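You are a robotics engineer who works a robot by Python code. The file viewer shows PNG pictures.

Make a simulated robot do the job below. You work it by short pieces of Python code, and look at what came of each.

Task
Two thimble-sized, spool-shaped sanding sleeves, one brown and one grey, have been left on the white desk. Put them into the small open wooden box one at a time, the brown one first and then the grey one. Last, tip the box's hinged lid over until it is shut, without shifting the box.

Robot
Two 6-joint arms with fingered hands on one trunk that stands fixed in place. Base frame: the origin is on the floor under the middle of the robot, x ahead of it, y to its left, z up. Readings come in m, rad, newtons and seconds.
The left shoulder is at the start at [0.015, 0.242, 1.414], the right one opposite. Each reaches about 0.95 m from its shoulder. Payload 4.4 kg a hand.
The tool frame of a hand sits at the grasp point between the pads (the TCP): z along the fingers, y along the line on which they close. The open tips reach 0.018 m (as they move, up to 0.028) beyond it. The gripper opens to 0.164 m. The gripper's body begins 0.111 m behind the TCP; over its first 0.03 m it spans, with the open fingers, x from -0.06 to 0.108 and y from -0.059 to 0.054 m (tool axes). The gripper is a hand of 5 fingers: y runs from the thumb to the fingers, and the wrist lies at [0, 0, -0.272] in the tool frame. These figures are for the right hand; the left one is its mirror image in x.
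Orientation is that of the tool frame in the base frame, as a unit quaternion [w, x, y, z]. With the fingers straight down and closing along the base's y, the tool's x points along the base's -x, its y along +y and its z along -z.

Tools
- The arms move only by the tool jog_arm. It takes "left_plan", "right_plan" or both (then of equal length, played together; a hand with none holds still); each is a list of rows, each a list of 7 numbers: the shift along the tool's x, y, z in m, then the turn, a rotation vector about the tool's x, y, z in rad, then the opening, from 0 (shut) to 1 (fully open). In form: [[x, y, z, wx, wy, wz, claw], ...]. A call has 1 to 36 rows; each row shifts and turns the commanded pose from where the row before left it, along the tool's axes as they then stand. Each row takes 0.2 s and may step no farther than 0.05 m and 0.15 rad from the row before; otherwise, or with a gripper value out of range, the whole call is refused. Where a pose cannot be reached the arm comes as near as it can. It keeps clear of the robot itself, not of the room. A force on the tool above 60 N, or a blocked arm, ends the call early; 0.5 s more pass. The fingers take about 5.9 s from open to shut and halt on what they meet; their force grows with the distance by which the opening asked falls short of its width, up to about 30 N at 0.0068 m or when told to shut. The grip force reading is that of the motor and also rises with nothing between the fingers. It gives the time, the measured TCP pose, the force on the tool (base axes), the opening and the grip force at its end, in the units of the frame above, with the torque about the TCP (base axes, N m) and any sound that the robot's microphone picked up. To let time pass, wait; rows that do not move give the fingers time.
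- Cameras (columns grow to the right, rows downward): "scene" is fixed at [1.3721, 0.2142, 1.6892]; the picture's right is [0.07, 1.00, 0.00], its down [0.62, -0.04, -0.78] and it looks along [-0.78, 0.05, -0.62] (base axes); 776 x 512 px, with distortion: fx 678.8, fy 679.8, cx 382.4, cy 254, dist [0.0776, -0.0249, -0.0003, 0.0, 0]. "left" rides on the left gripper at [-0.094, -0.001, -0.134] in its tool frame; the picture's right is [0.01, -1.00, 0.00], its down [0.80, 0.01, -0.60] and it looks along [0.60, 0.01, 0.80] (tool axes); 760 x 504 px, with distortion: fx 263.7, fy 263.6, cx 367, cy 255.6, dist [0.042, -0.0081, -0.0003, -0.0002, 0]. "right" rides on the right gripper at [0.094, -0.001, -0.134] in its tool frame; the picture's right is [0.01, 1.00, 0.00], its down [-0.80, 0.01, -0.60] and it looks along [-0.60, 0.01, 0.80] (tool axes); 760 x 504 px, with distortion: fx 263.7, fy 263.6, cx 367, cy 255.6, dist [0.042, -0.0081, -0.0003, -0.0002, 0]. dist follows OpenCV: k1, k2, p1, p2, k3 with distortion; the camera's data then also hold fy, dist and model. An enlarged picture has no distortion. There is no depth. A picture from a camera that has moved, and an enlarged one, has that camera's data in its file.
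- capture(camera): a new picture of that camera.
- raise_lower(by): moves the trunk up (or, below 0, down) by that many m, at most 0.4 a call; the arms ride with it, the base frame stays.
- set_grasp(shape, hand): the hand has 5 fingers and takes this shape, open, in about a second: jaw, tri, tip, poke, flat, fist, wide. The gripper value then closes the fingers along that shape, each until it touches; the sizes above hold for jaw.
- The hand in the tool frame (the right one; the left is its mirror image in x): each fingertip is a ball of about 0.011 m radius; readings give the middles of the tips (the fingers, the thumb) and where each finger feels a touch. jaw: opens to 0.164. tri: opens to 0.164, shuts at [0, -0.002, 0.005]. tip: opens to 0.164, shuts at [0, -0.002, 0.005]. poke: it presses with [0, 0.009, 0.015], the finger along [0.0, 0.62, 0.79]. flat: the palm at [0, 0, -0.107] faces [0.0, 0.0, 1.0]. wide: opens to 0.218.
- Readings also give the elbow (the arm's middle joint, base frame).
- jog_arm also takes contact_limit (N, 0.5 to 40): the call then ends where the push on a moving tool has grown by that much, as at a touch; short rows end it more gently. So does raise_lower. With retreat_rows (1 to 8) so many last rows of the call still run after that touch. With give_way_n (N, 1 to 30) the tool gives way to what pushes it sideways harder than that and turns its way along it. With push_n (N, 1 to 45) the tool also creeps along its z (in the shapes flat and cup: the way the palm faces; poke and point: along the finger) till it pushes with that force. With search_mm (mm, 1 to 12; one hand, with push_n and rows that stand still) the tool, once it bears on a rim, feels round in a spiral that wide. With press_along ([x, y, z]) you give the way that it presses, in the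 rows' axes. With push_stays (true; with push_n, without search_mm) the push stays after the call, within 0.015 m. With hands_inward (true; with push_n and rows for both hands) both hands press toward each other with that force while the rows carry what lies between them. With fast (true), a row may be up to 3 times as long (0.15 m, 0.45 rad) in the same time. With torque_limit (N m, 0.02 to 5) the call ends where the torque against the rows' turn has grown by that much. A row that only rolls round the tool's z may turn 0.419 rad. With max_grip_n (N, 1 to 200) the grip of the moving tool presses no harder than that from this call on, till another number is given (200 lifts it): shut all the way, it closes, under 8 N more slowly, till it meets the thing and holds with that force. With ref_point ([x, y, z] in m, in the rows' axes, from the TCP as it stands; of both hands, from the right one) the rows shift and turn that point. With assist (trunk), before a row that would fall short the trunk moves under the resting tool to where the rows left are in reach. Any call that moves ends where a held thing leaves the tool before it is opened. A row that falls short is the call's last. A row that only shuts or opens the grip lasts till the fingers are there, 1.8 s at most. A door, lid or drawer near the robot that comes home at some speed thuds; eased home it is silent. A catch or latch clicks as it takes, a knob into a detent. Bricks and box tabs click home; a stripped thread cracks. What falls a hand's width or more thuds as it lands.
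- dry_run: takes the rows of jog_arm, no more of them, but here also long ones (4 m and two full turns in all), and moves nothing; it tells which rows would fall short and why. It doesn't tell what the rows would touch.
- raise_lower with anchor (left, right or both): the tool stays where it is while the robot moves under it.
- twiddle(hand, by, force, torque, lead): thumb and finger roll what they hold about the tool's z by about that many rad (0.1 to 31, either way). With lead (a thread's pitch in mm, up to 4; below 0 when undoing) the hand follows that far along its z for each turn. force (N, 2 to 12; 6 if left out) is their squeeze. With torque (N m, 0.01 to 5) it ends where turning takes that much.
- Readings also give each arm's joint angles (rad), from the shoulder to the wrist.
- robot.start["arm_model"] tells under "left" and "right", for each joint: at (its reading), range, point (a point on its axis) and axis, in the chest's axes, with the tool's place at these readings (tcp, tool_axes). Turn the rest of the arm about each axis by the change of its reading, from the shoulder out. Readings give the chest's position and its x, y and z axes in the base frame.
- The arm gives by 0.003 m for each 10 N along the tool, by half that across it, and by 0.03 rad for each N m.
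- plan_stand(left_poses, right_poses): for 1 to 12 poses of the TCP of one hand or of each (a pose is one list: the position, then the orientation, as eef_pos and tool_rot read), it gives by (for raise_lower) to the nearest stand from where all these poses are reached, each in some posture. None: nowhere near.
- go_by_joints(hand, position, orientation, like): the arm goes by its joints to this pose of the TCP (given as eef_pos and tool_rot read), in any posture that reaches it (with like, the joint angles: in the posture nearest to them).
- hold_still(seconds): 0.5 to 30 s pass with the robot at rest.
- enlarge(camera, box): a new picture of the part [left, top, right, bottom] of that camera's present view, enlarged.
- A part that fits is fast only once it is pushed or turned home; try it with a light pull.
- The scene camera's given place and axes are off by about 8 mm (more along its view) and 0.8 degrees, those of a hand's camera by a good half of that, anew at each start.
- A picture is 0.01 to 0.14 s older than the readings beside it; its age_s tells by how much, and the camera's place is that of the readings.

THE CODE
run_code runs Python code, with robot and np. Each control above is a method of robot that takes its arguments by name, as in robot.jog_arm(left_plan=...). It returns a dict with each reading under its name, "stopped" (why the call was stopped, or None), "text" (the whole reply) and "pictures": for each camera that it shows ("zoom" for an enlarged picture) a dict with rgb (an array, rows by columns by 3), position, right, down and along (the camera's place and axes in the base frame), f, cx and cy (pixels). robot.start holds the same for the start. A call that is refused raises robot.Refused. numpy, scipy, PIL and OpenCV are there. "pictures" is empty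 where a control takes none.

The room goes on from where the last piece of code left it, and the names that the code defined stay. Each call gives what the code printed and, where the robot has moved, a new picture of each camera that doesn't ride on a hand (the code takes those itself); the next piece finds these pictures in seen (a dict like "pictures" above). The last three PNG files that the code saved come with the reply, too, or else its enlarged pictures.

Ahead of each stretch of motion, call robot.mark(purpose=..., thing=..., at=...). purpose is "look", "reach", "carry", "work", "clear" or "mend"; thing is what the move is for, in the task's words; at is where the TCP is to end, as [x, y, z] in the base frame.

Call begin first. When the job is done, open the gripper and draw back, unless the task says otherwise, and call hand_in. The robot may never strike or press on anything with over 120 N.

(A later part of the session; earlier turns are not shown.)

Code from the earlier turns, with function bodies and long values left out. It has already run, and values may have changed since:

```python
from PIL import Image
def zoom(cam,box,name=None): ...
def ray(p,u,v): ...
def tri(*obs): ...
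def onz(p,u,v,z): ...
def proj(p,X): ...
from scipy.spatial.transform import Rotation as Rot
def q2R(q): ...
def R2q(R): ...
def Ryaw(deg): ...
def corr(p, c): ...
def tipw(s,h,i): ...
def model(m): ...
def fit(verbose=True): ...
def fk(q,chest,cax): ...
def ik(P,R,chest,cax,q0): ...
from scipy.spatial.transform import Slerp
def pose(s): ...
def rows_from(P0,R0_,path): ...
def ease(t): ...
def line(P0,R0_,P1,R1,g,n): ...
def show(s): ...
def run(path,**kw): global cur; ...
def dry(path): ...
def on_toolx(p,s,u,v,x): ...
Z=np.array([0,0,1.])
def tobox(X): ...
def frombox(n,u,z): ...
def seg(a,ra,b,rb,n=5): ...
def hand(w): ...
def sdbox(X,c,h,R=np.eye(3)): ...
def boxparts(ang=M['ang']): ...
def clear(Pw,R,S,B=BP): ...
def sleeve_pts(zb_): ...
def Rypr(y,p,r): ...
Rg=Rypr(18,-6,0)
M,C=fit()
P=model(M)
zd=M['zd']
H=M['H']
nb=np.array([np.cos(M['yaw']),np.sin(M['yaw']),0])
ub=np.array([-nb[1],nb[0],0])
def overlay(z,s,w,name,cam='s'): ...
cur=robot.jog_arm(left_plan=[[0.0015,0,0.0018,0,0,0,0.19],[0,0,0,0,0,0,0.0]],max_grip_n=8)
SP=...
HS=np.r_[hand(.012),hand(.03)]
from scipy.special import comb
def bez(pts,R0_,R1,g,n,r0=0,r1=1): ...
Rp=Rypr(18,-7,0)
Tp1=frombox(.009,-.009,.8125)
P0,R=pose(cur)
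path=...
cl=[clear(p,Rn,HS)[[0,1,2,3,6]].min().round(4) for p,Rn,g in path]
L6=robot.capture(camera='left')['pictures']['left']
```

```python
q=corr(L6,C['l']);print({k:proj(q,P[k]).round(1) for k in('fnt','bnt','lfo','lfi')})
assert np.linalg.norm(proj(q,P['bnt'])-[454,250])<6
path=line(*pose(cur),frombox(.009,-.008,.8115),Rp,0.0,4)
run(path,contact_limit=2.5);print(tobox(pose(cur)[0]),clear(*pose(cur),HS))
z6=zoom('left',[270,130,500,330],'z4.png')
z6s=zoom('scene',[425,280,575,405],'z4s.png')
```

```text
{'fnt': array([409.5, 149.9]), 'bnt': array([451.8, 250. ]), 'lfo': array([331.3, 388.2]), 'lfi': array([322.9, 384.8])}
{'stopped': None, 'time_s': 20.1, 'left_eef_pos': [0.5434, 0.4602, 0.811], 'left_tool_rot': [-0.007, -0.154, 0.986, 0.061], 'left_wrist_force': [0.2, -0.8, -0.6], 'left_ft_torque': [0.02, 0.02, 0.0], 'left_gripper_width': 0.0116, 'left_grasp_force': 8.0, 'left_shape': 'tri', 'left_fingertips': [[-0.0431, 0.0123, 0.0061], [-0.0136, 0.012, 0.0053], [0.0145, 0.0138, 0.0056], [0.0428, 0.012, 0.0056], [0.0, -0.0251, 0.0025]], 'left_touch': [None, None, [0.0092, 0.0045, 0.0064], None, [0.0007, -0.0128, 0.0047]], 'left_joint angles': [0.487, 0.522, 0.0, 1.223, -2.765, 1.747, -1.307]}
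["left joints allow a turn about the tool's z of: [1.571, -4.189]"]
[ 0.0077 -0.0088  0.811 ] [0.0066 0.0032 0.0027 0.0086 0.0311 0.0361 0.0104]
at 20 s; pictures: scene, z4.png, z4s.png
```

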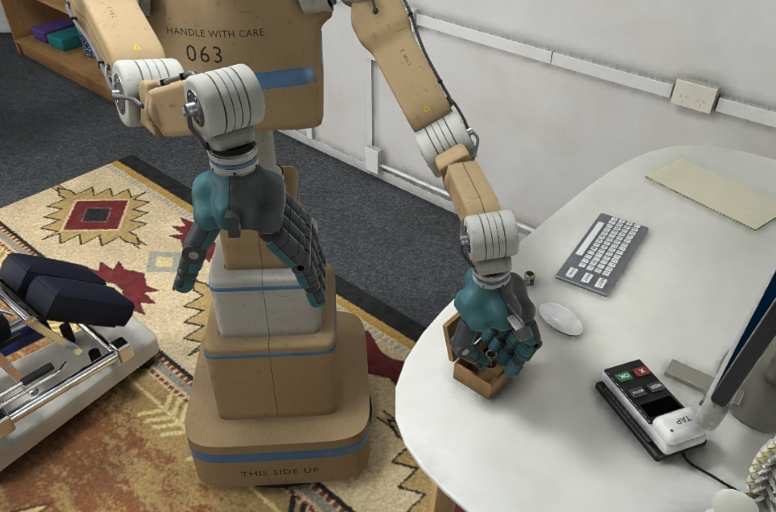

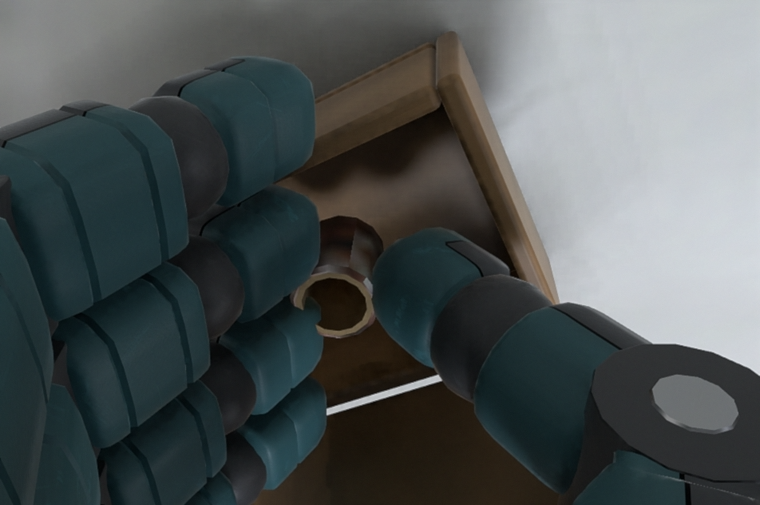

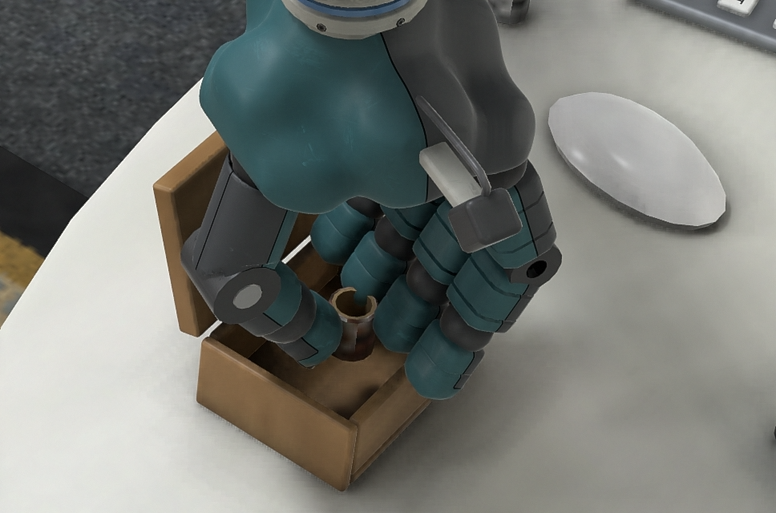

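```python
robot.mark(purpose='clear',thing='brown sanding sleeve',at=cur['left_eef_pos'])
cur=robot.jog_arm(left_plan=[[0,0,0,0,0,0,0.17]]);show(cur);s7=cur
z7=zoom('left',[270,130,500,330],'z4.png')
z7s=zoom('scene',[425,280,575,405],'z4s.png')
```

```text
{'stopped': None, 'time_s': 21.6, 'left_eef_pos': [0.5436, 0.4604, 0.8113], 'left_tool_rot': [-0.006, -0.154, 0.986, 0.061], 'left_wrist_force': [-0.9, 0.8, -0.2], 'left_mean force': [-0.16, -0.03, -0.03], 'left_ft_torque': [-0.03, -0.04, 0.01], 'left_gripper_width': 0.0273, 'left_grasp_force': 0.2, 'left_shape': 'tri', 'left_fingertips': [[-0.043, 0.0247, 0.0065], [-0.0138, 0.0254, 0.0063], [0.0136, 0.0252, 0.0071], [0.0431, 0.0249, 0.0071], [0.0003, -0.029, 0.0039]], 'left_joint angles': [0.487, 0.522, 0.0, 1.225, -2.765, 1.747, -1.307]}
["left joints allow a turn about the tool's z of: [1.571, -4.189]"]
at 22 s; pictures: scene, z4.png, z4s.png
```

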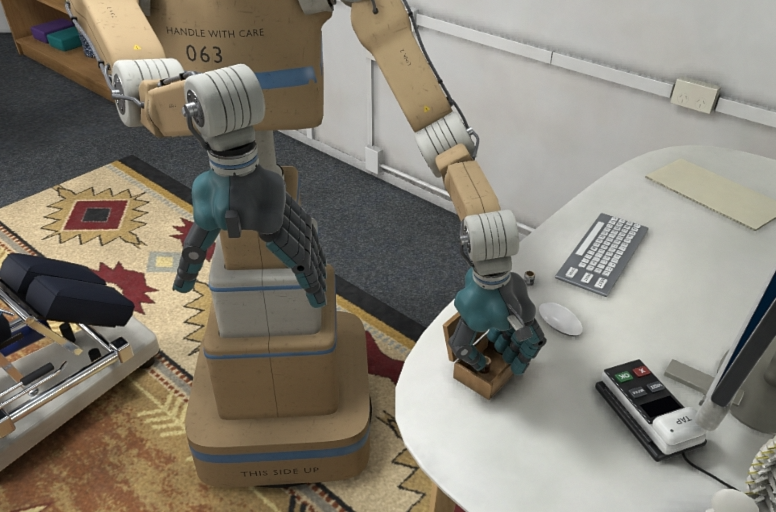

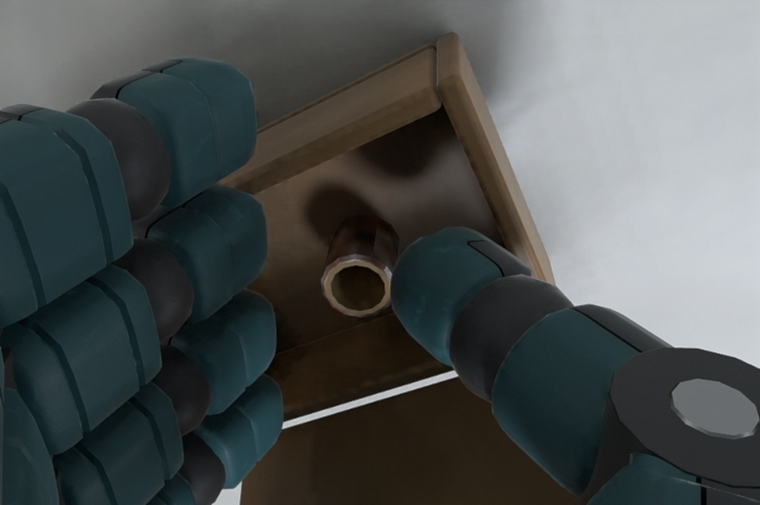

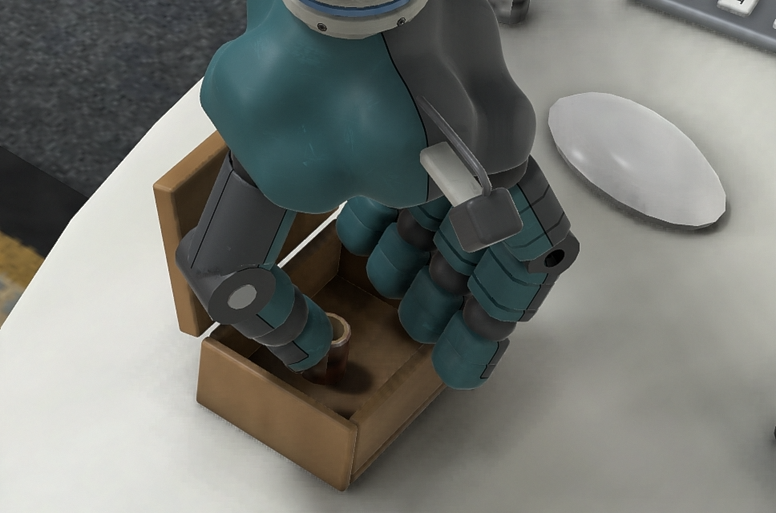

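```python
print('brown in box',tobox(onz(corr(z7,C['l']),357,288,.785)))
GP=np.array([0,.001,.005])
Tg=np.array([M['gx'],M['gy'],zd+.0185])-Rg@GP
P0,R=pose(cur)
path=bez([P0,P0+[0,0,.06]+.008*nb,frombox(.03,.05,.87),frombox(-.03,.22,.86),Tg+[0,0,.10],Tg+[0,0,.016]],R,Rg,lambda e:0.17 if e<.1 else 0.25,23)
cl=[clear(p,Rn,hand(g*.164))[[0,1,2,3,6]].min().round(4) for p,Rn,g in path]
for (p,_,_),c in zip(path,cl):print(tobox(p),c)
t=robot.dry_run(left_plan=rows_from(*pose(cur),path))['text'];print(t)
assert min(cl[2:])>.012 and 'every row' in t
robot.mark(purpose='reach',thing='grey sanding sleeve',at=Tg.tolist())
run(path);s8=cur;print(Tg)
L8=robot.capture(camera='left')['pictures']['left'];Image.fromarray(L8['rgb']).save('l.png')
z8=zoom('left',[270,170,470,320],'z4.png');print(proj(corr(z8,C['l']),P['grey']))
z8s=zoom('scene',[435,215,615,405],'z4s.png')
```

```text
brown in box [-0.0069 -0.0051  0.785 ]
[ 0.0082 -0.0088  0.8133] 0.005
[ 0.0091 -0.0084  0.8189] 0.0094
[ 0.0105 -0.0065  0.8277] 0.0178
[ 0.0123 -0.0007  0.8382] 0.024
[0.0133 0.0105 0.8476] 0.0275
[0.0127 0.0262 0.8543] 0.0309
[0.0105 0.0447 0.8587] 0.0303
[0.0068 0.0649 0.8615] 0.0282
[0.0018 0.0862 0.8631] 0.0242
[-0.0043  0.1081  0.8639] 0.0189
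[-0.0114  0.1304  0.864 ] 0.0211
[-0.0193  0.1526  0.8634] 0.0329
[-0.0279  0.1743  0.8621] 0.0469
[-0.037   0.1951  0.86  ] 0.0638
[-0.0464  0.2146  0.8567] 0.0811
[-0.0559  0.2324  0.8518] 0.0972
[-0.0648  0.2475  0.8444] 0.1114
[-0.0723  0.2586  0.8339] 0.1221
[-0.0771  0.2649  0.8214] 0.1285
[-0.0793  0.2675  0.8098] 0.1317
[-0.08    0.2684  0.8007] 0.1333
[-0.0802  0.2685  0.795 ] 0.1326
[-0.0802  0.2686  0.793 ] 0.1321
every row is in reach
left fingertips at the last pose, as now bent (base frame): [[0.319, 0.632, 0.79], [0.291, 0.623, 0.79], [0.264, 0.614, 0.79], [0.237, 0.605, 0.791], [0.294, 0.567, 0.788]]
{'stopped': None, 'time_s': 26.4, 'left_eef_pos': [0.2836, 0.5943, 0.7936], 'left_tool_rot': [-0.011, -0.154, 0.986, 0.055], 'left_wrist_force': [0.0, -0.3, 0.2], 'left_ft_torque': [0.0, -0.04, -0.03], 'left_gripper_width': 0.0388, 'left_grasp_force': 0.2, 'left_shape': 'tri', 'left_fingertips': [[-0.0426, 0.0323, 0.0075], [-0.0144, 0.0319, 0.007], [0.0141, 0.032, 0.0072], [0.0429, 0.0315, 0.0072], [-0.0004, -0.0349, 0.0041]], 'left_joint angles': [-0.286, 1.07, 0.0, 1.731, -2.201, 1.407, -1.183]}
["left joints allow a turn about the tool's z of: [1.745, -4.189]"]
[0.2848 0.5936 0.777 ]
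[354.533  218.3791]
at 26 s; pictures: scene, l.png, z4.png, z4s.png
```

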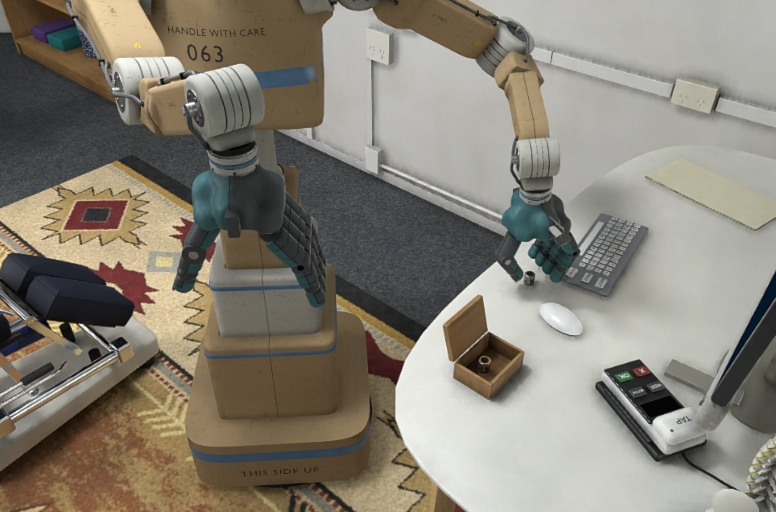

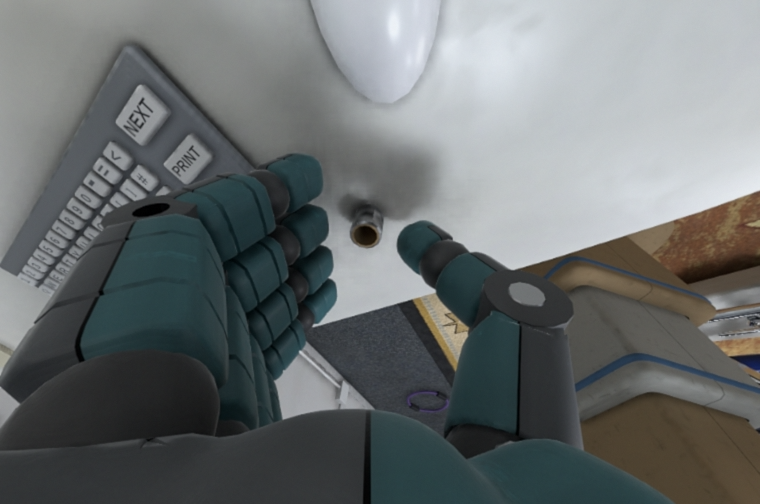

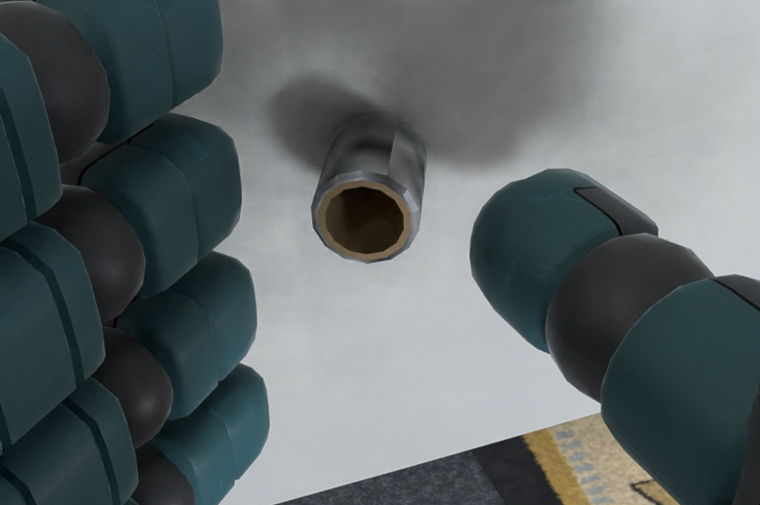

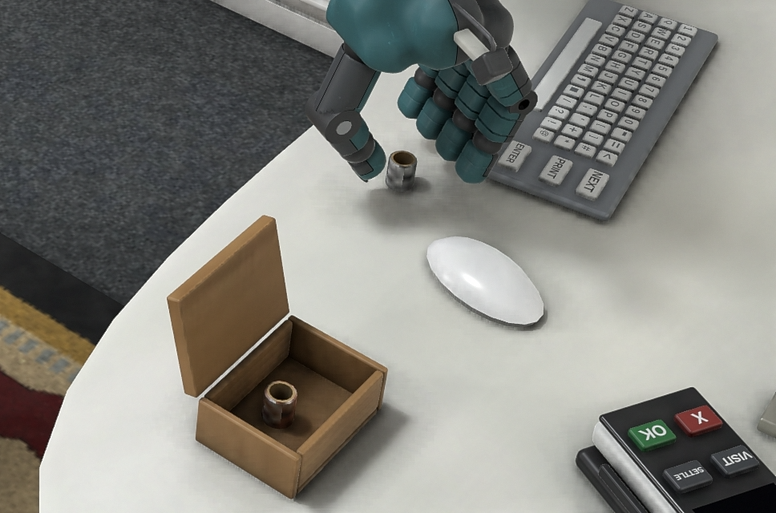

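```python
G=onz(corr(z8,C['l']),365,221,P['grey'][2]);print(G)
GP=np.array([0,-.0005,.005])
Tg=np.array([G[0],G[1],zd+.0185])-Rg@GP
robot.mark(purpose='reach',thing='grey sanding sleeve',at=Tg.tolist())
run(line(*pose(cur),Tg,Rg,0.2,4),contact_limit=5)
P0,R=pose(cur);e=R.T@(np.array([G[0],G[1],zd+.0185])-P0)-GP;print('offset',e)
assert cur['stopped'] is None and np.abs(e).max()<.004
rows=[[0,0,0,0,0,0,0.0]]
if abs(e[0])>.0012 or abs(e[2])>.0012: rows=[[float(e[0]),0,float(e[2]),0,0,0,0.17]]+rows
cur=robot.jog_arm(left_plan=rows,max_grip_n=8);show(cur);s9=cur
z9=zoom('left',[270,170,470,320],'z4.png')
z9s=zoom('scene',[480,220,600,310],'z4s.png')
```

```text
[0.2845 0.5929 0.7798]
{'stopped': None, 'time_s': 27.8, 'left_eef_pos': [0.2867, 0.5919, 0.7769], 'left_tool_rot': [-0.009, -0.158, 0.986, 0.047], 'left_wrist_force': [-0.8, -0.4, 0.4], 'left_ft_torque': [-0.01, 0.02, 0.02], 'left_gripper_width': 0.0328, 'left_grasp_force': 0.1, 'left_shape': 'tri', 'left_fingertips': [[-0.043, 0.0281, 0.0063], [-0.0145, 0.028, 0.0063], [0.014, 0.0285, 0.0058], [0.0426, 0.0276, 0.0056], [0.0006, -0.0287, 0.0031]], 'left_joint angles': [-0.272, 1.023, 0.0, 1.693, -2.231, 1.396, -1.21]}
["left joints allow a turn about the tool's z of: [1.745, -4.189]"]
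offset [ 0.0018  0.0017 -0.0001]
{'stopped': None, 'time_s': 30.7, 'left_eef_pos': [0.2859, 0.5917, 0.7791], 'left_tool_rot': [-0.009, -0.158, 0.986, 0.047], 'left_wrist_force': [-0.8, -0.7, 2.5], 'left_ft_torque': [-0.02, 0.0, -0.01], 'left_gripper_width': 0.0098, 'left_grasp_force': 7.8, 'left_shape': 'tri', 'left_fingertips': [[-0.043, 0.0131, 0.0066], [-0.0129, 0.0125, 0.0077], [0.014, 0.0135, 0.007], [0.0432, 0.0124, 0.0079], [-0.0004, -0.0246, 0.0037]], 'left_touch': [None, None, [0.0084, 0.0059, 0.0074], None, [0.0005, -0.0123, 0.0049]], 'left_joint angles': [-0.276, 1.026, 0.0, 1.695, -2.229, 1.395, -1.208]}
["left joints allow a turn about the tool's z of: [1.745, -4.189]"]
at 31 s; pictures: scene, z4.png, z4s.png
```

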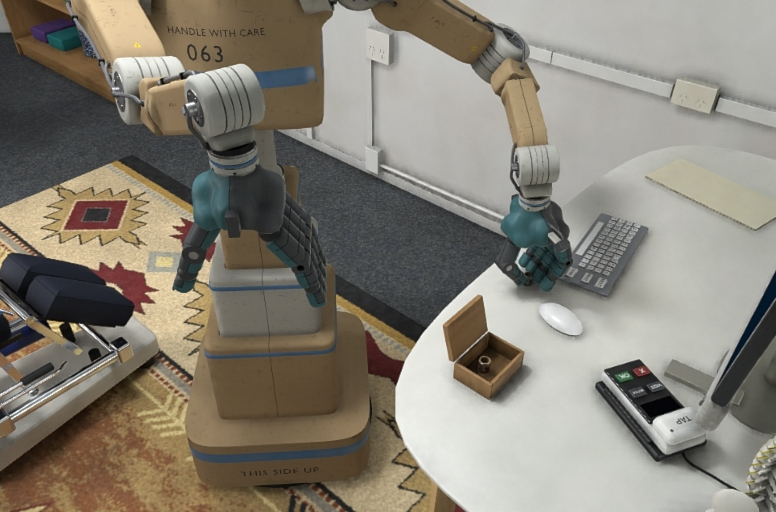

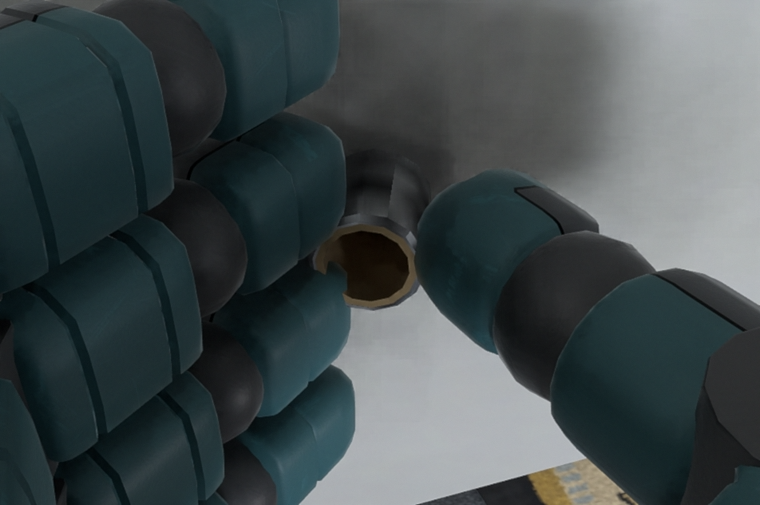

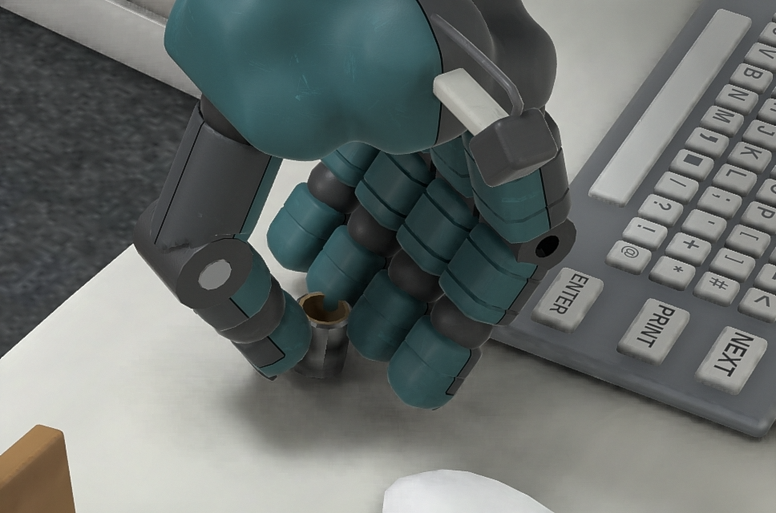

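```python
print('brown in box (scene)',tobox(onz(corr(z8s,C['s']),282,391,.785)))
Tp2=frombox(.011,.027,.812)
P0,R=pose(cur)
path=bez([P0,P0+[0,0,.10],frombox(-.03,.22,.865),frombox(.03,.09,.875),Tp2+[0,0,.06]+.006*nb,Tp2+[0,0,.012]],R,Rp,0.0,21)
cl=[clear(p,Rn,HS)[[0,1,2,3,6]].min().round(4) for p,Rn,g in path];cs=[clear(p,Rn,SP)[[0,1,2,3,6]].min().round(4) for p,Rn,g in path]
print(np.array(cl),np.array(cs),clear(Tp2,Rp,HS),clear(Tp2,Rp,SP))
t=robot.dry_run(left_plan=rows_from(*pose(cur),path))['text'];print(t)
assert min(cl)>.012 and min(cs)>.01 and 'every row' in t
robot.mark(purpose='carry',thing='grey sanding sleeve',at=Tp2.tolist())
run(path);print(tobox(pose(cur)[0]))
assert cur['stopped'] is None and cur['left_gripper_width']>.006
run(line(*pose(cur),Tp2,Rp,0.0,3),contact_limit=2.5);print(tobox(pose(cur)[0]),clear(*pose(cur),HS))
z10=zoom('left',[270,130,500,330],'z4.png')
z10s=zoom('scene',[425,280,575,405],'z4s.png')
```

```text
brown in box (scene) [-0.0066 -0.0045  0.785 ]
[0.1285 0.1295 0.1309 0.1277 0.1223 0.1134 0.1006 0.0855 0.0687 0.0527
 0.0399 0.0318 0.0292 0.0328 0.0351 0.0353 0.031  0.0252 0.0205 0.017
 0.0148] [0.2031 0.2028 0.2017 0.1992 0.1939 0.1843 0.1704 0.1531 0.1346 0.116
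 0.0981 0.0818 0.0681 0.054  0.0445 0.0392 0.0334 0.0258 0.0192 0.0151
 0.0138] [0.0111 0.0031 0.0307 0.0028 0.0321 0.0371 0.014 ] [0.0337 0.0144 0.0645 0.0116 0.0279 0.0329 0.0404]
every row is in reach
left fingertips at the last pose, as now bent (base frame): [[0.556, 0.514, 0.819], [0.528, 0.505, 0.819], [0.502, 0.497, 0.819], [0.474, 0.488, 0.818], [0.527, 0.466, 0.817]]
{'stopped': None, 'time_s': 35.4, 'left_eef_pos': [0.52, 0.4891, 0.8247], 'left_tool_rot': [-0.007, -0.156, 0.986, 0.064], 'left_wrist_force': [0.7, -0.2, -0.1], 'left_ft_torque': [0.02, 0.03, 0.0], 'left_gripper_width': 0.0092, 'left_grasp_force': 8.0, 'left_shape': 'tri', 'left_fingertips': [[-0.043, 0.0131, 0.0066], [-0.0129, 0.0125, 0.0077], [0.014, 0.0135, 0.007], [0.0432, 0.0124, 0.0079], [0.0004, -0.0248, 0.0029]], 'left_touch': [None, None, [0.009, 0.0062, 0.0077], None, [0.0006, -0.0115, 0.005]], 'left_joint angles': [0.422, 0.597, 0.0, 1.316, -2.691, 1.778, -1.302]}
["left joints allow a turn about the tool's z of: [1.571, -4.189]"]
[0.0117 0.0281 0.8247]
{'stopped': None, 'time_s': 36.4, 'left_eef_pos': [0.5181, 0.4868, 0.8119], 'left_tool_rot': [-0.01, -0.155, 0.986, 0.058], 'left_wrist_force': [0.0, 0.8, 0.3], 'left_ft_torque': [-0.05, 0.02, -0.02], 'left_gripper_width': 0.0092, 'left_grasp_force': 7.4, 'left_shape': 'tri', 'left_fingertips': [[-0.043, 0.0131, 0.0066], [-0.0129, 0.0125, 0.0077], [0.014, 0.0135, 0.007], [0.0432, 0.0124, 0.0079], [0.0004, -0.0248, 0.0029]], 'left_touch': [None, None, [0.0088, 0.006, 0.0064], None, [0.0011, -0.0118, 0.005]], 'left_joint angles': [0.419, 0.586, 0.0, 1.288, -2.693, 1.751, -1.311]}
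["left joints allow a turn about the tool's z of: [1.571, -4.189]"]
[0.0087 0.0279 0.8119] [0.01   0.0036 0.0315 0.0026 0.0322 0.0372 0.0119]
at 36 s; pictures: scene, z4.png, z4s.png
```

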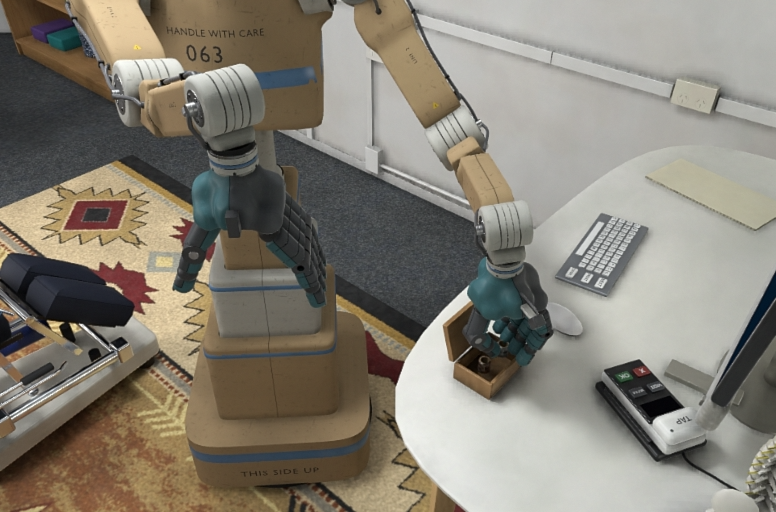

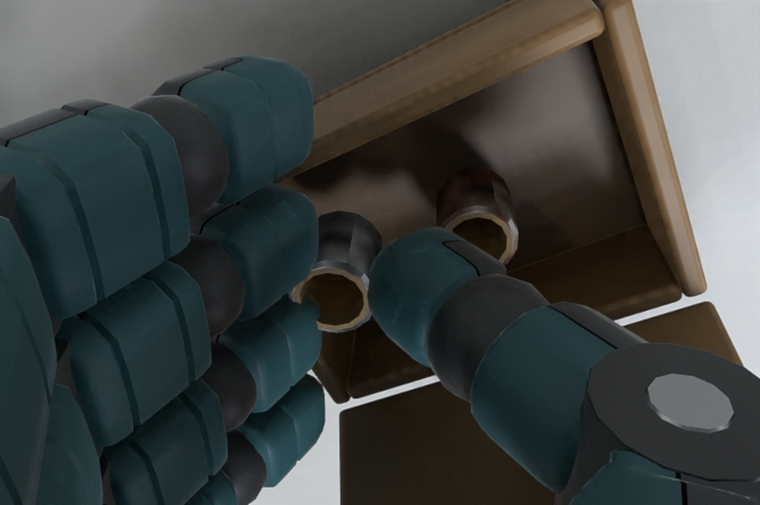

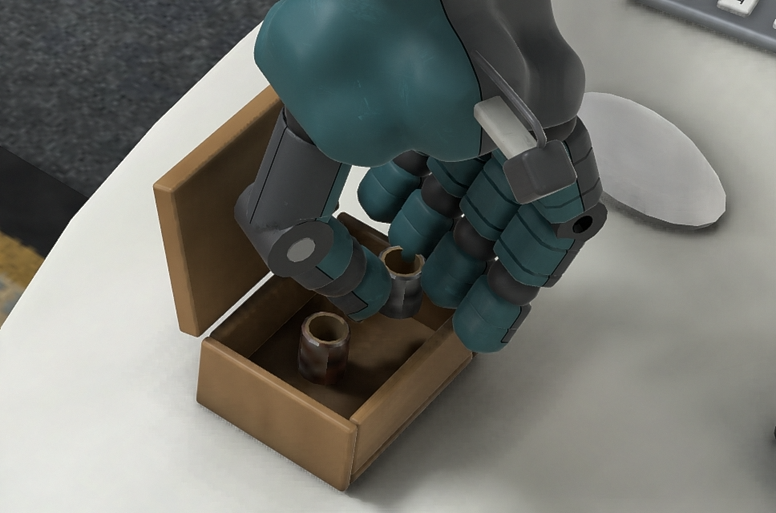

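```python
robot.mark(purpose='clear',thing='grey sanding sleeve',at=cur['left_eef_pos'])
cur=robot.jog_arm(left_plan=[[0,0,0,0,0,0,0.17]]);show(cur);s11=cur
z11=zoom('left',[270,130,500,330],'z4.png')
z11s=zoom('scene',[425,280,575,405],'z4s.png')
```

```text
{'stopped': None, 'time_s': 37.9, 'left_eef_pos': [0.5183, 0.4871, 0.8118], 'left_tool_rot': [-0.01, -0.155, 0.986, 0.059], 'left_wrist_force': [0.0, 0.8, 0.3], 'left_mean force': [0.05, 0.03, -0.11], 'left_ft_torque': [0.0, 0.02, 0.0], 'left_gripper_width': 0.0275, 'left_grasp_force': 0.0, 'left_shape': 'tri', 'left_fingertips': [[-0.0431, 0.0253, 0.0067], [-0.0147, 0.0267, 0.0065], [0.0134, 0.0255, 0.0068], [0.0437, 0.0266, 0.0069], [0.0001, -0.0291, 0.0025]], 'left_joint angles': [0.419, 0.586, 0.0, 1.286, -2.693, 1.749, -1.311]}
["left joints allow a turn about the tool's z of: [1.571, -4.189]"]
at 38 s; pictures: scene, z4.png, z4s.png
```

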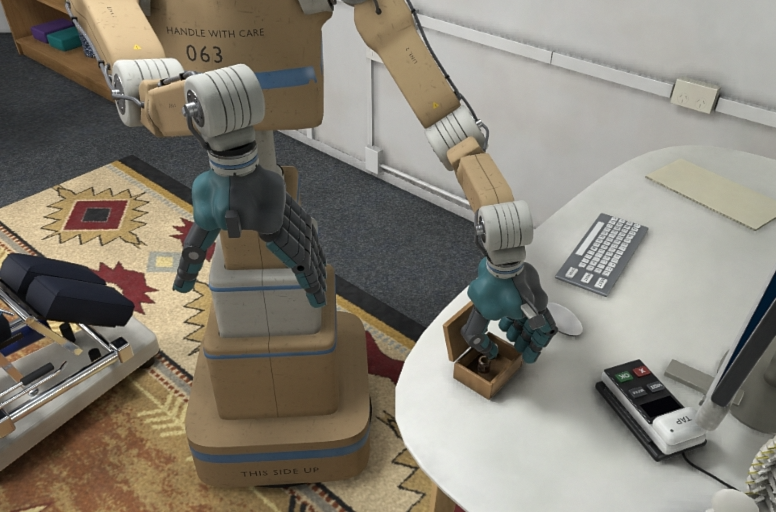

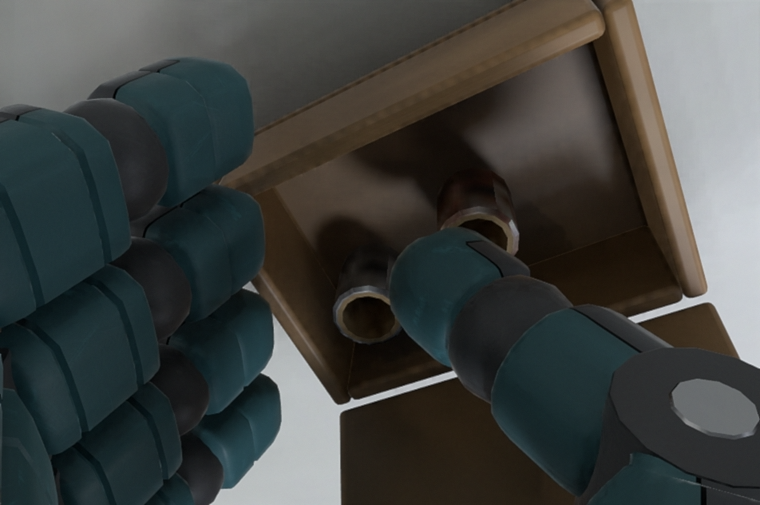

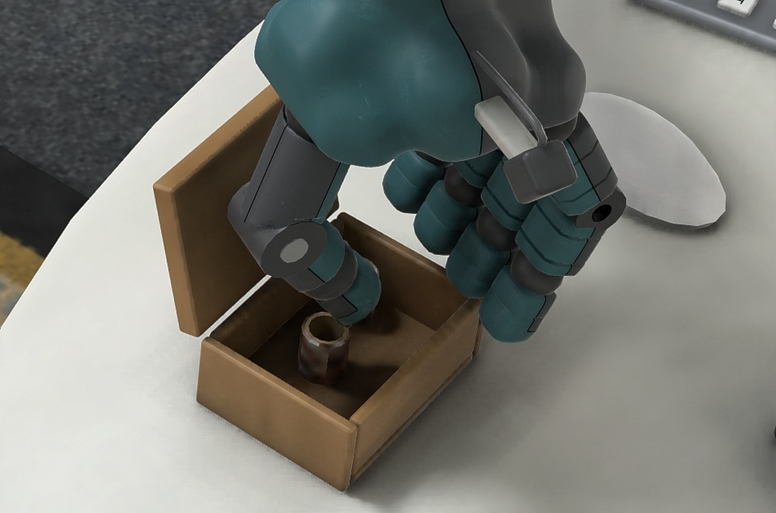

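```python
print('grey in box',tobox(onz(corr(z11,C['l']),367,316,.785)))
Rl=Rypr(np.degrees(M['yaw'])-90,-7,0)
HG=frombox(-.041,0,zd+H)
def lidpt(al,a,o):
    al=np.radians(al);return HG+a*(np.cos(al)*nb+np.sin(al)*Z)+o*(-np.sin(al)*nb+np.cos(al)*Z)
TH=np.array([0,-.029,.003])
Ts=lidpt(105,.066,.0239+.008)-Rl@TH
print(tobox(Ts),clear(Ts,Rl,hand(.0275)))
P0,R=pose(cur)
path=bez([P0,P0+[0,0,.09]+.012*nb,frombox(.01,.01,.945),frombox(-.06,0,.905),frombox(-.082,0,.935),Ts],R,Rl,0.17,20,.08,.68)
for p,Rn,g in path:print(tobox(p),clear(p,Rn,hand(.0275))[[0,1,2,3,6]].min().round(4),ik(p,Rn,cur['chest position'],cur['chest axes'],cur['left_joint angles'])[0].round(2))
rows=np.array(rows_from(P0,R,path));print(np.linalg.norm(rows[:,3:6],axis=1).max())
dry(path)
```

```text
grey in box [-0.0165  0.031   0.785 ]
[-0.0605  0.      0.8555] [0.0473 0.0799 0.0476 0.0476 0.0821 0.0808 0.0067]
[0.0093 0.0279 0.8134] 0.0051 [ 0.44  0.59  0.    1.25 -2.69  1.75 -1.33]
[0.0098 0.0279 0.8179] 0.0096 [ 0.44  0.6   0.    1.26 -2.69  1.76 -1.32]
[0.0107 0.0278 0.8251] 0.0167 [ 0.45  0.6   0.    1.27 -2.68  1.77 -1.32]
[0.0116 0.0274 0.8345] 0.0178 [ 0.45  0.61  0.    1.29 -2.67  1.79 -1.36]
[0.0123 0.0268 0.846 ] 0.0189 [ 0.45  0.63  0.    1.33 -2.65  1.81 -1.44]
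[0.0124 0.0257 0.8591] 0.0229 [ 0.44  0.64  0.    1.36 -2.64  1.83 -1.53]
[0.0114 0.024  0.8734] 0.026 [ 0.44  0.66  0.    1.41 -2.61  1.85 -1.63]
[0.0082 0.0213 0.8883] 0.0294 [ 0.44  0.68  0.    1.46 -2.59  1.87 -1.73]
[0.0011 0.0175 0.9022] 0.0309 [ 0.43  0.69  0.    1.51 -2.57  1.9  -1.84]
[-0.0108  0.013   0.9124] 0.0286 [ 0.41  0.69  0.    1.58 -2.54  1.92 -1.93]
[-0.0259  0.0086  0.9171] 0.0267 [ 0.39  0.69  0.    1.65 -2.53  1.94 -2.03]
[-0.0416  0.005   0.9171] 0.0267 [ 0.36  0.68  0.    1.71 -2.52  1.95 -2.13]
[-0.056   0.0022  0.9126] 0.0261 [ 0.34  0.66  0.    1.76 -2.53  1.96 -2.17]
[-0.0654  0.0006  0.9022] 0.0211 [ 0.31  0.63  0.    1.77 -2.56  1.95 -2.17]
[-0.0671  0.0001  0.8892] 0.0136 [ 0.3   0.61  0.    1.76 -2.59  1.93 -2.18]
[-0.0657  0.      0.8778] 0.008 [ 0.29  0.59  0.    1.74 -2.61  1.91 -2.2 ]
[-0.0638  0.      0.8685] 0.0065 [ 0.29  0.58  0.    1.72 -2.62  1.89 -2.21]
[-0.0621  0.      0.8615] 0.0067 [ 0.28  0.58  0.    1.7  -2.63  1.87 -2.22]
[-0.0609  0.      0.8571] 0.0067 [ 0.28  0.57  0.    1.69 -2.64  1.86 -2.23]
[-0.0605  0.      0.8555] 0.0067 [ 0.28  0.57  0.    1.69 -2.64  1.85 -2.23]
0.1364276975506088
every row is in reach
left fingertips at the last pose, as now bent (base frame): [[0.54, 0.406, 0.852], [0.519, 0.427, 0.852], [0.499, 0.447, 0.851], [0.479, 0.467, 0.851], [0.471, 0.398, 0.849]]
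at 38 s; pictures: scene
```

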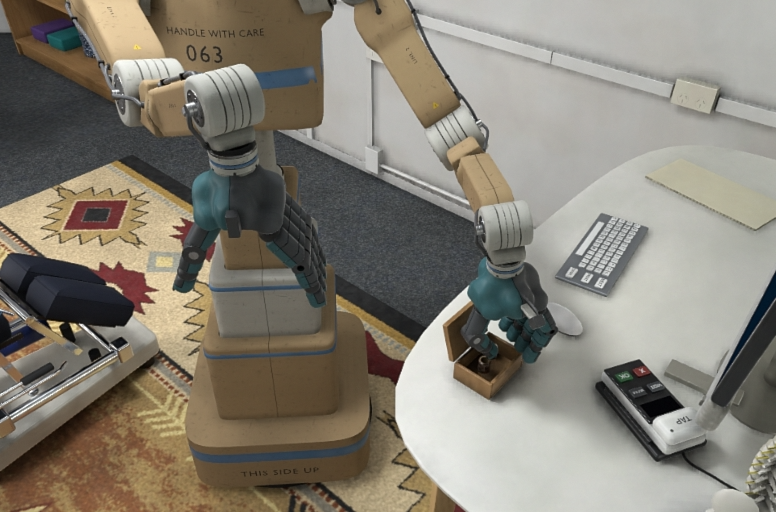

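```python
robot.mark(purpose='reach',thing="box's hinged lid",at=Ts.tolist())
run(path);s12=cur;print(tobox(pose(cur)[0]),clear(*pose(cur),hand(.0275)))
L12=robot.capture(camera='left')['pictures']['left'];Image.fromarray(L12['rgb']).save('l.png')
z12s=zoom('scene',[410,260,575,405],'z4s.png')
```

```text
{'stopped': None, 'time_s': 42.3, 'left_eef_pos': [0.4894, 0.4178, 0.8542], 'left_tool_rot': [0.024, 0.38, 0.923, 0.054], 'left_wrist_force': [-0.5, 0.7, -0.3], 'left_ft_torque': [0.02, 0.0, -0.01], 'left_gripper_width': 0.0269, 'left_grasp_force': 0.1, 'left_shape': 'tri', 'left_fingertips': [[-0.0431, 0.0253, 0.0067], [-0.0147, 0.0267, 0.0065], [0.0134, 0.0255, 0.0068], [0.0437, 0.0266, 0.0069], [0.0001, -0.0291, 0.0025]], 'left_joint angles': [0.269, 0.564, 0.0, 1.707, -2.648, 1.855, -2.225]}
["left joints allow a turn about the tool's z of: [0.698, -5.236]"]
[-0.0605 -0.0005  0.8542] [0.0457 0.0789 0.0462 0.046  0.0806 0.0796 0.007 ]
at 42 s; pictures: scene, l.png, z4s.png
```

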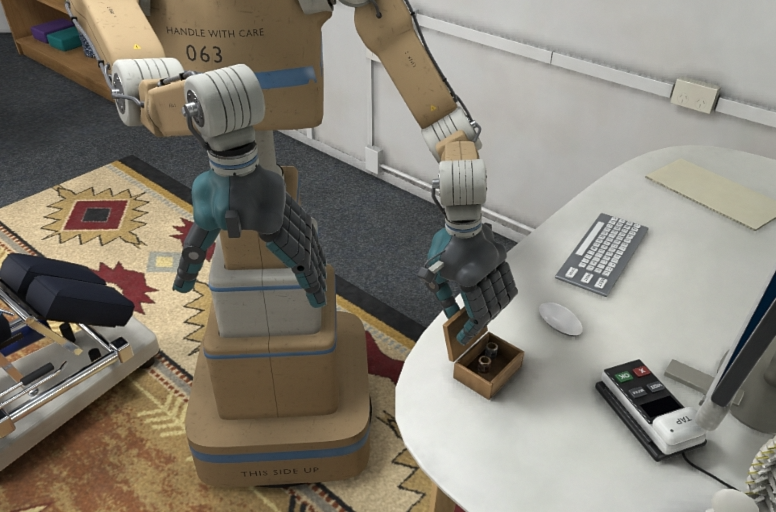

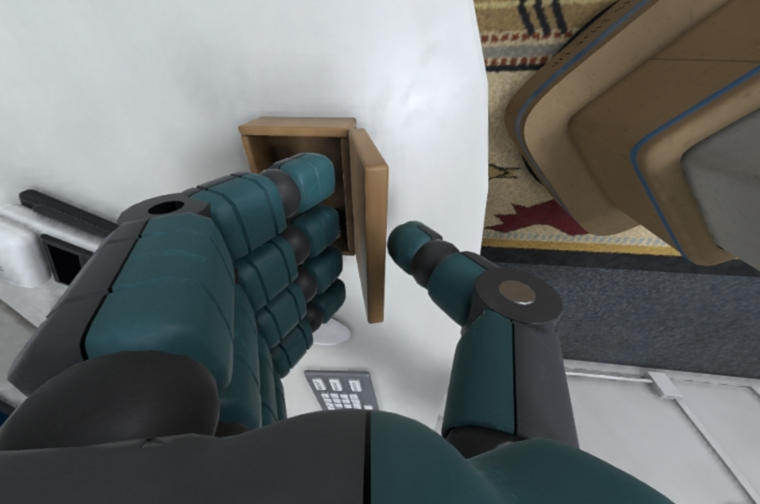

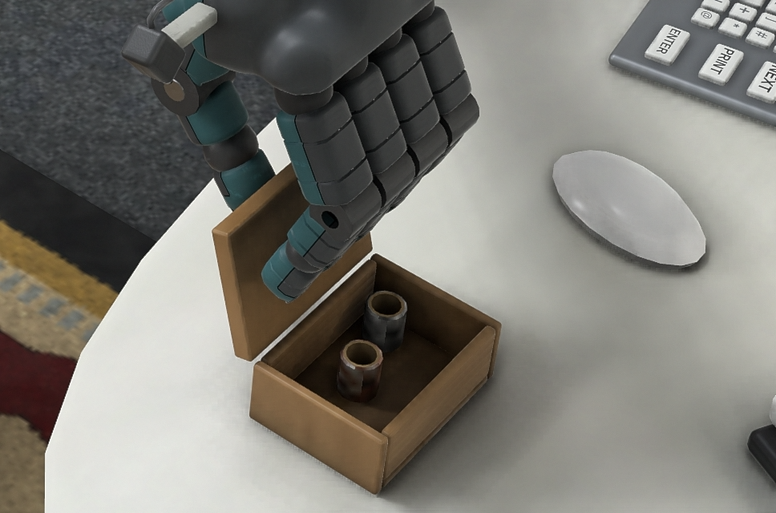

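```python
robot.mark(purpose='work',thing="box's hinged lid",at=frombox(-.0235,0,.8545).tolist())
run(line(*pose(cur),frombox(-.044,0,.856),Rl,0.17,4),contact_limit=3);print(tobox(pose(cur)[0]))
z13=zoom('left',[200,90,500,330],'z4.png')
z13s=zoom('scene',[410,260,575,405],'z4s.png')
```

```text
{'stopped': None, 'time_s': 43.5, 'left_eef_pos': [0.5014, 0.43, 0.8581], 'left_tool_rot': [0.02, 0.38, 0.923, 0.057], 'left_wrist_force': [-0.8, -0.1, 0.3], 'left_ft_torque': [-0.01, -0.04, 0.04], 'left_gripper_width': 0.0269, 'left_grasp_force': 0.0, 'left_shape': 'tri', 'left_fingertips': [[-0.0431, 0.0253, 0.0067], [-0.0147, 0.0267, 0.0065], [0.0134, 0.0255, 0.0068], [0.0437, 0.0266, 0.0069], [0.0001, -0.0291, 0.0025]], 'left_joint angles': [0.3, 0.579, 0.0, 1.655, -2.642, 1.84, -2.244]}
["left joints allow a turn about the tool's z of: [0.698, -5.236]"]
[-0.0433 -0.0004  0.8581]
at 44 s; pictures: scene, z4.png, z4s.png
```

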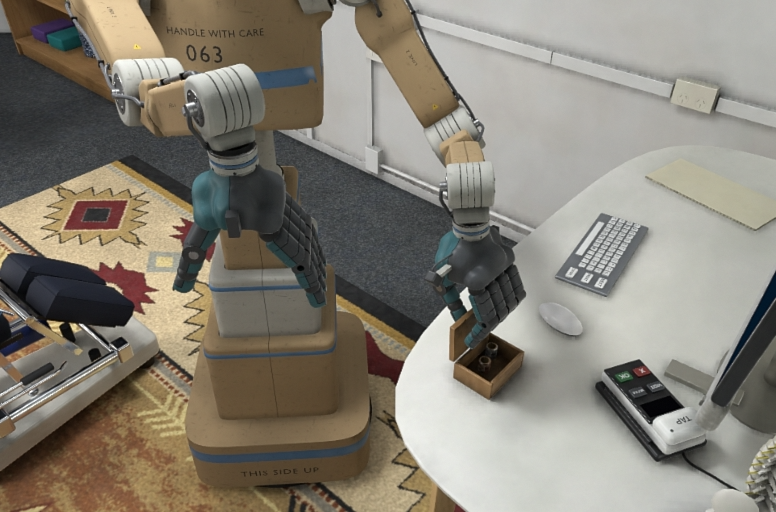

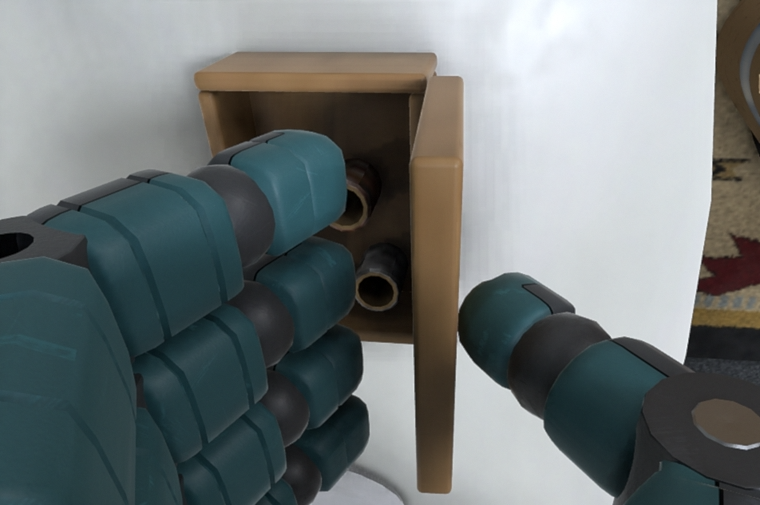

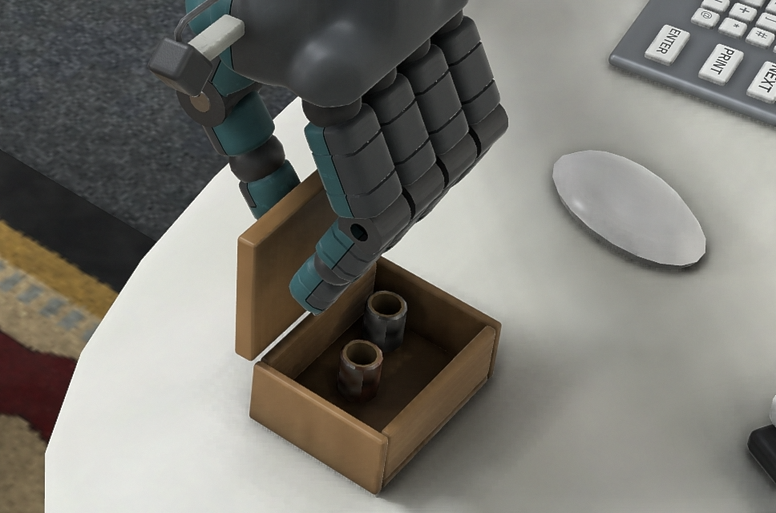

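```python
run(line(*pose(cur),frombox(-.022,0,.8535),Rl,0.17,5),contact_limit=3);print(tobox(pose(cur)[0]));s14=cur
z14=zoom('left',[200,90,500,330],'z4.png')
z14s=zoom('scene',[410,260,575,405],'z4s.png')
```

```text
{'stopped': None, 'time_s': 45.1, 'left_eef_pos': [0.5164, 0.4446, 0.8523], 'left_tool_rot': [0.025, 0.38, 0.923, 0.059], 'left_wrist_force': [0.6, 0.0, -0.4], 'left_ft_torque': [0.0, -0.01, 0.0], 'left_gripper_width': 0.0269, 'left_grasp_force': 0.0, 'left_shape': 'tri', 'left_fingertips': [[-0.0431, 0.0253, 0.0067], [-0.0147, 0.0267, 0.0065], [0.0134, 0.0255, 0.0068], [0.0437, 0.0266, 0.0069], [0.0001, -0.0291, 0.0025]], 'left_joint angles': [0.328, 0.599, 0.0, 1.58, -2.63, 1.792, -2.274]}
["left joints allow a turn about the tool's z of: [0.698, -5.236]"]
[-0.0224 -0.0007  0.8523]
at 45 s; pictures: scene, z4.png, z4s.png
```

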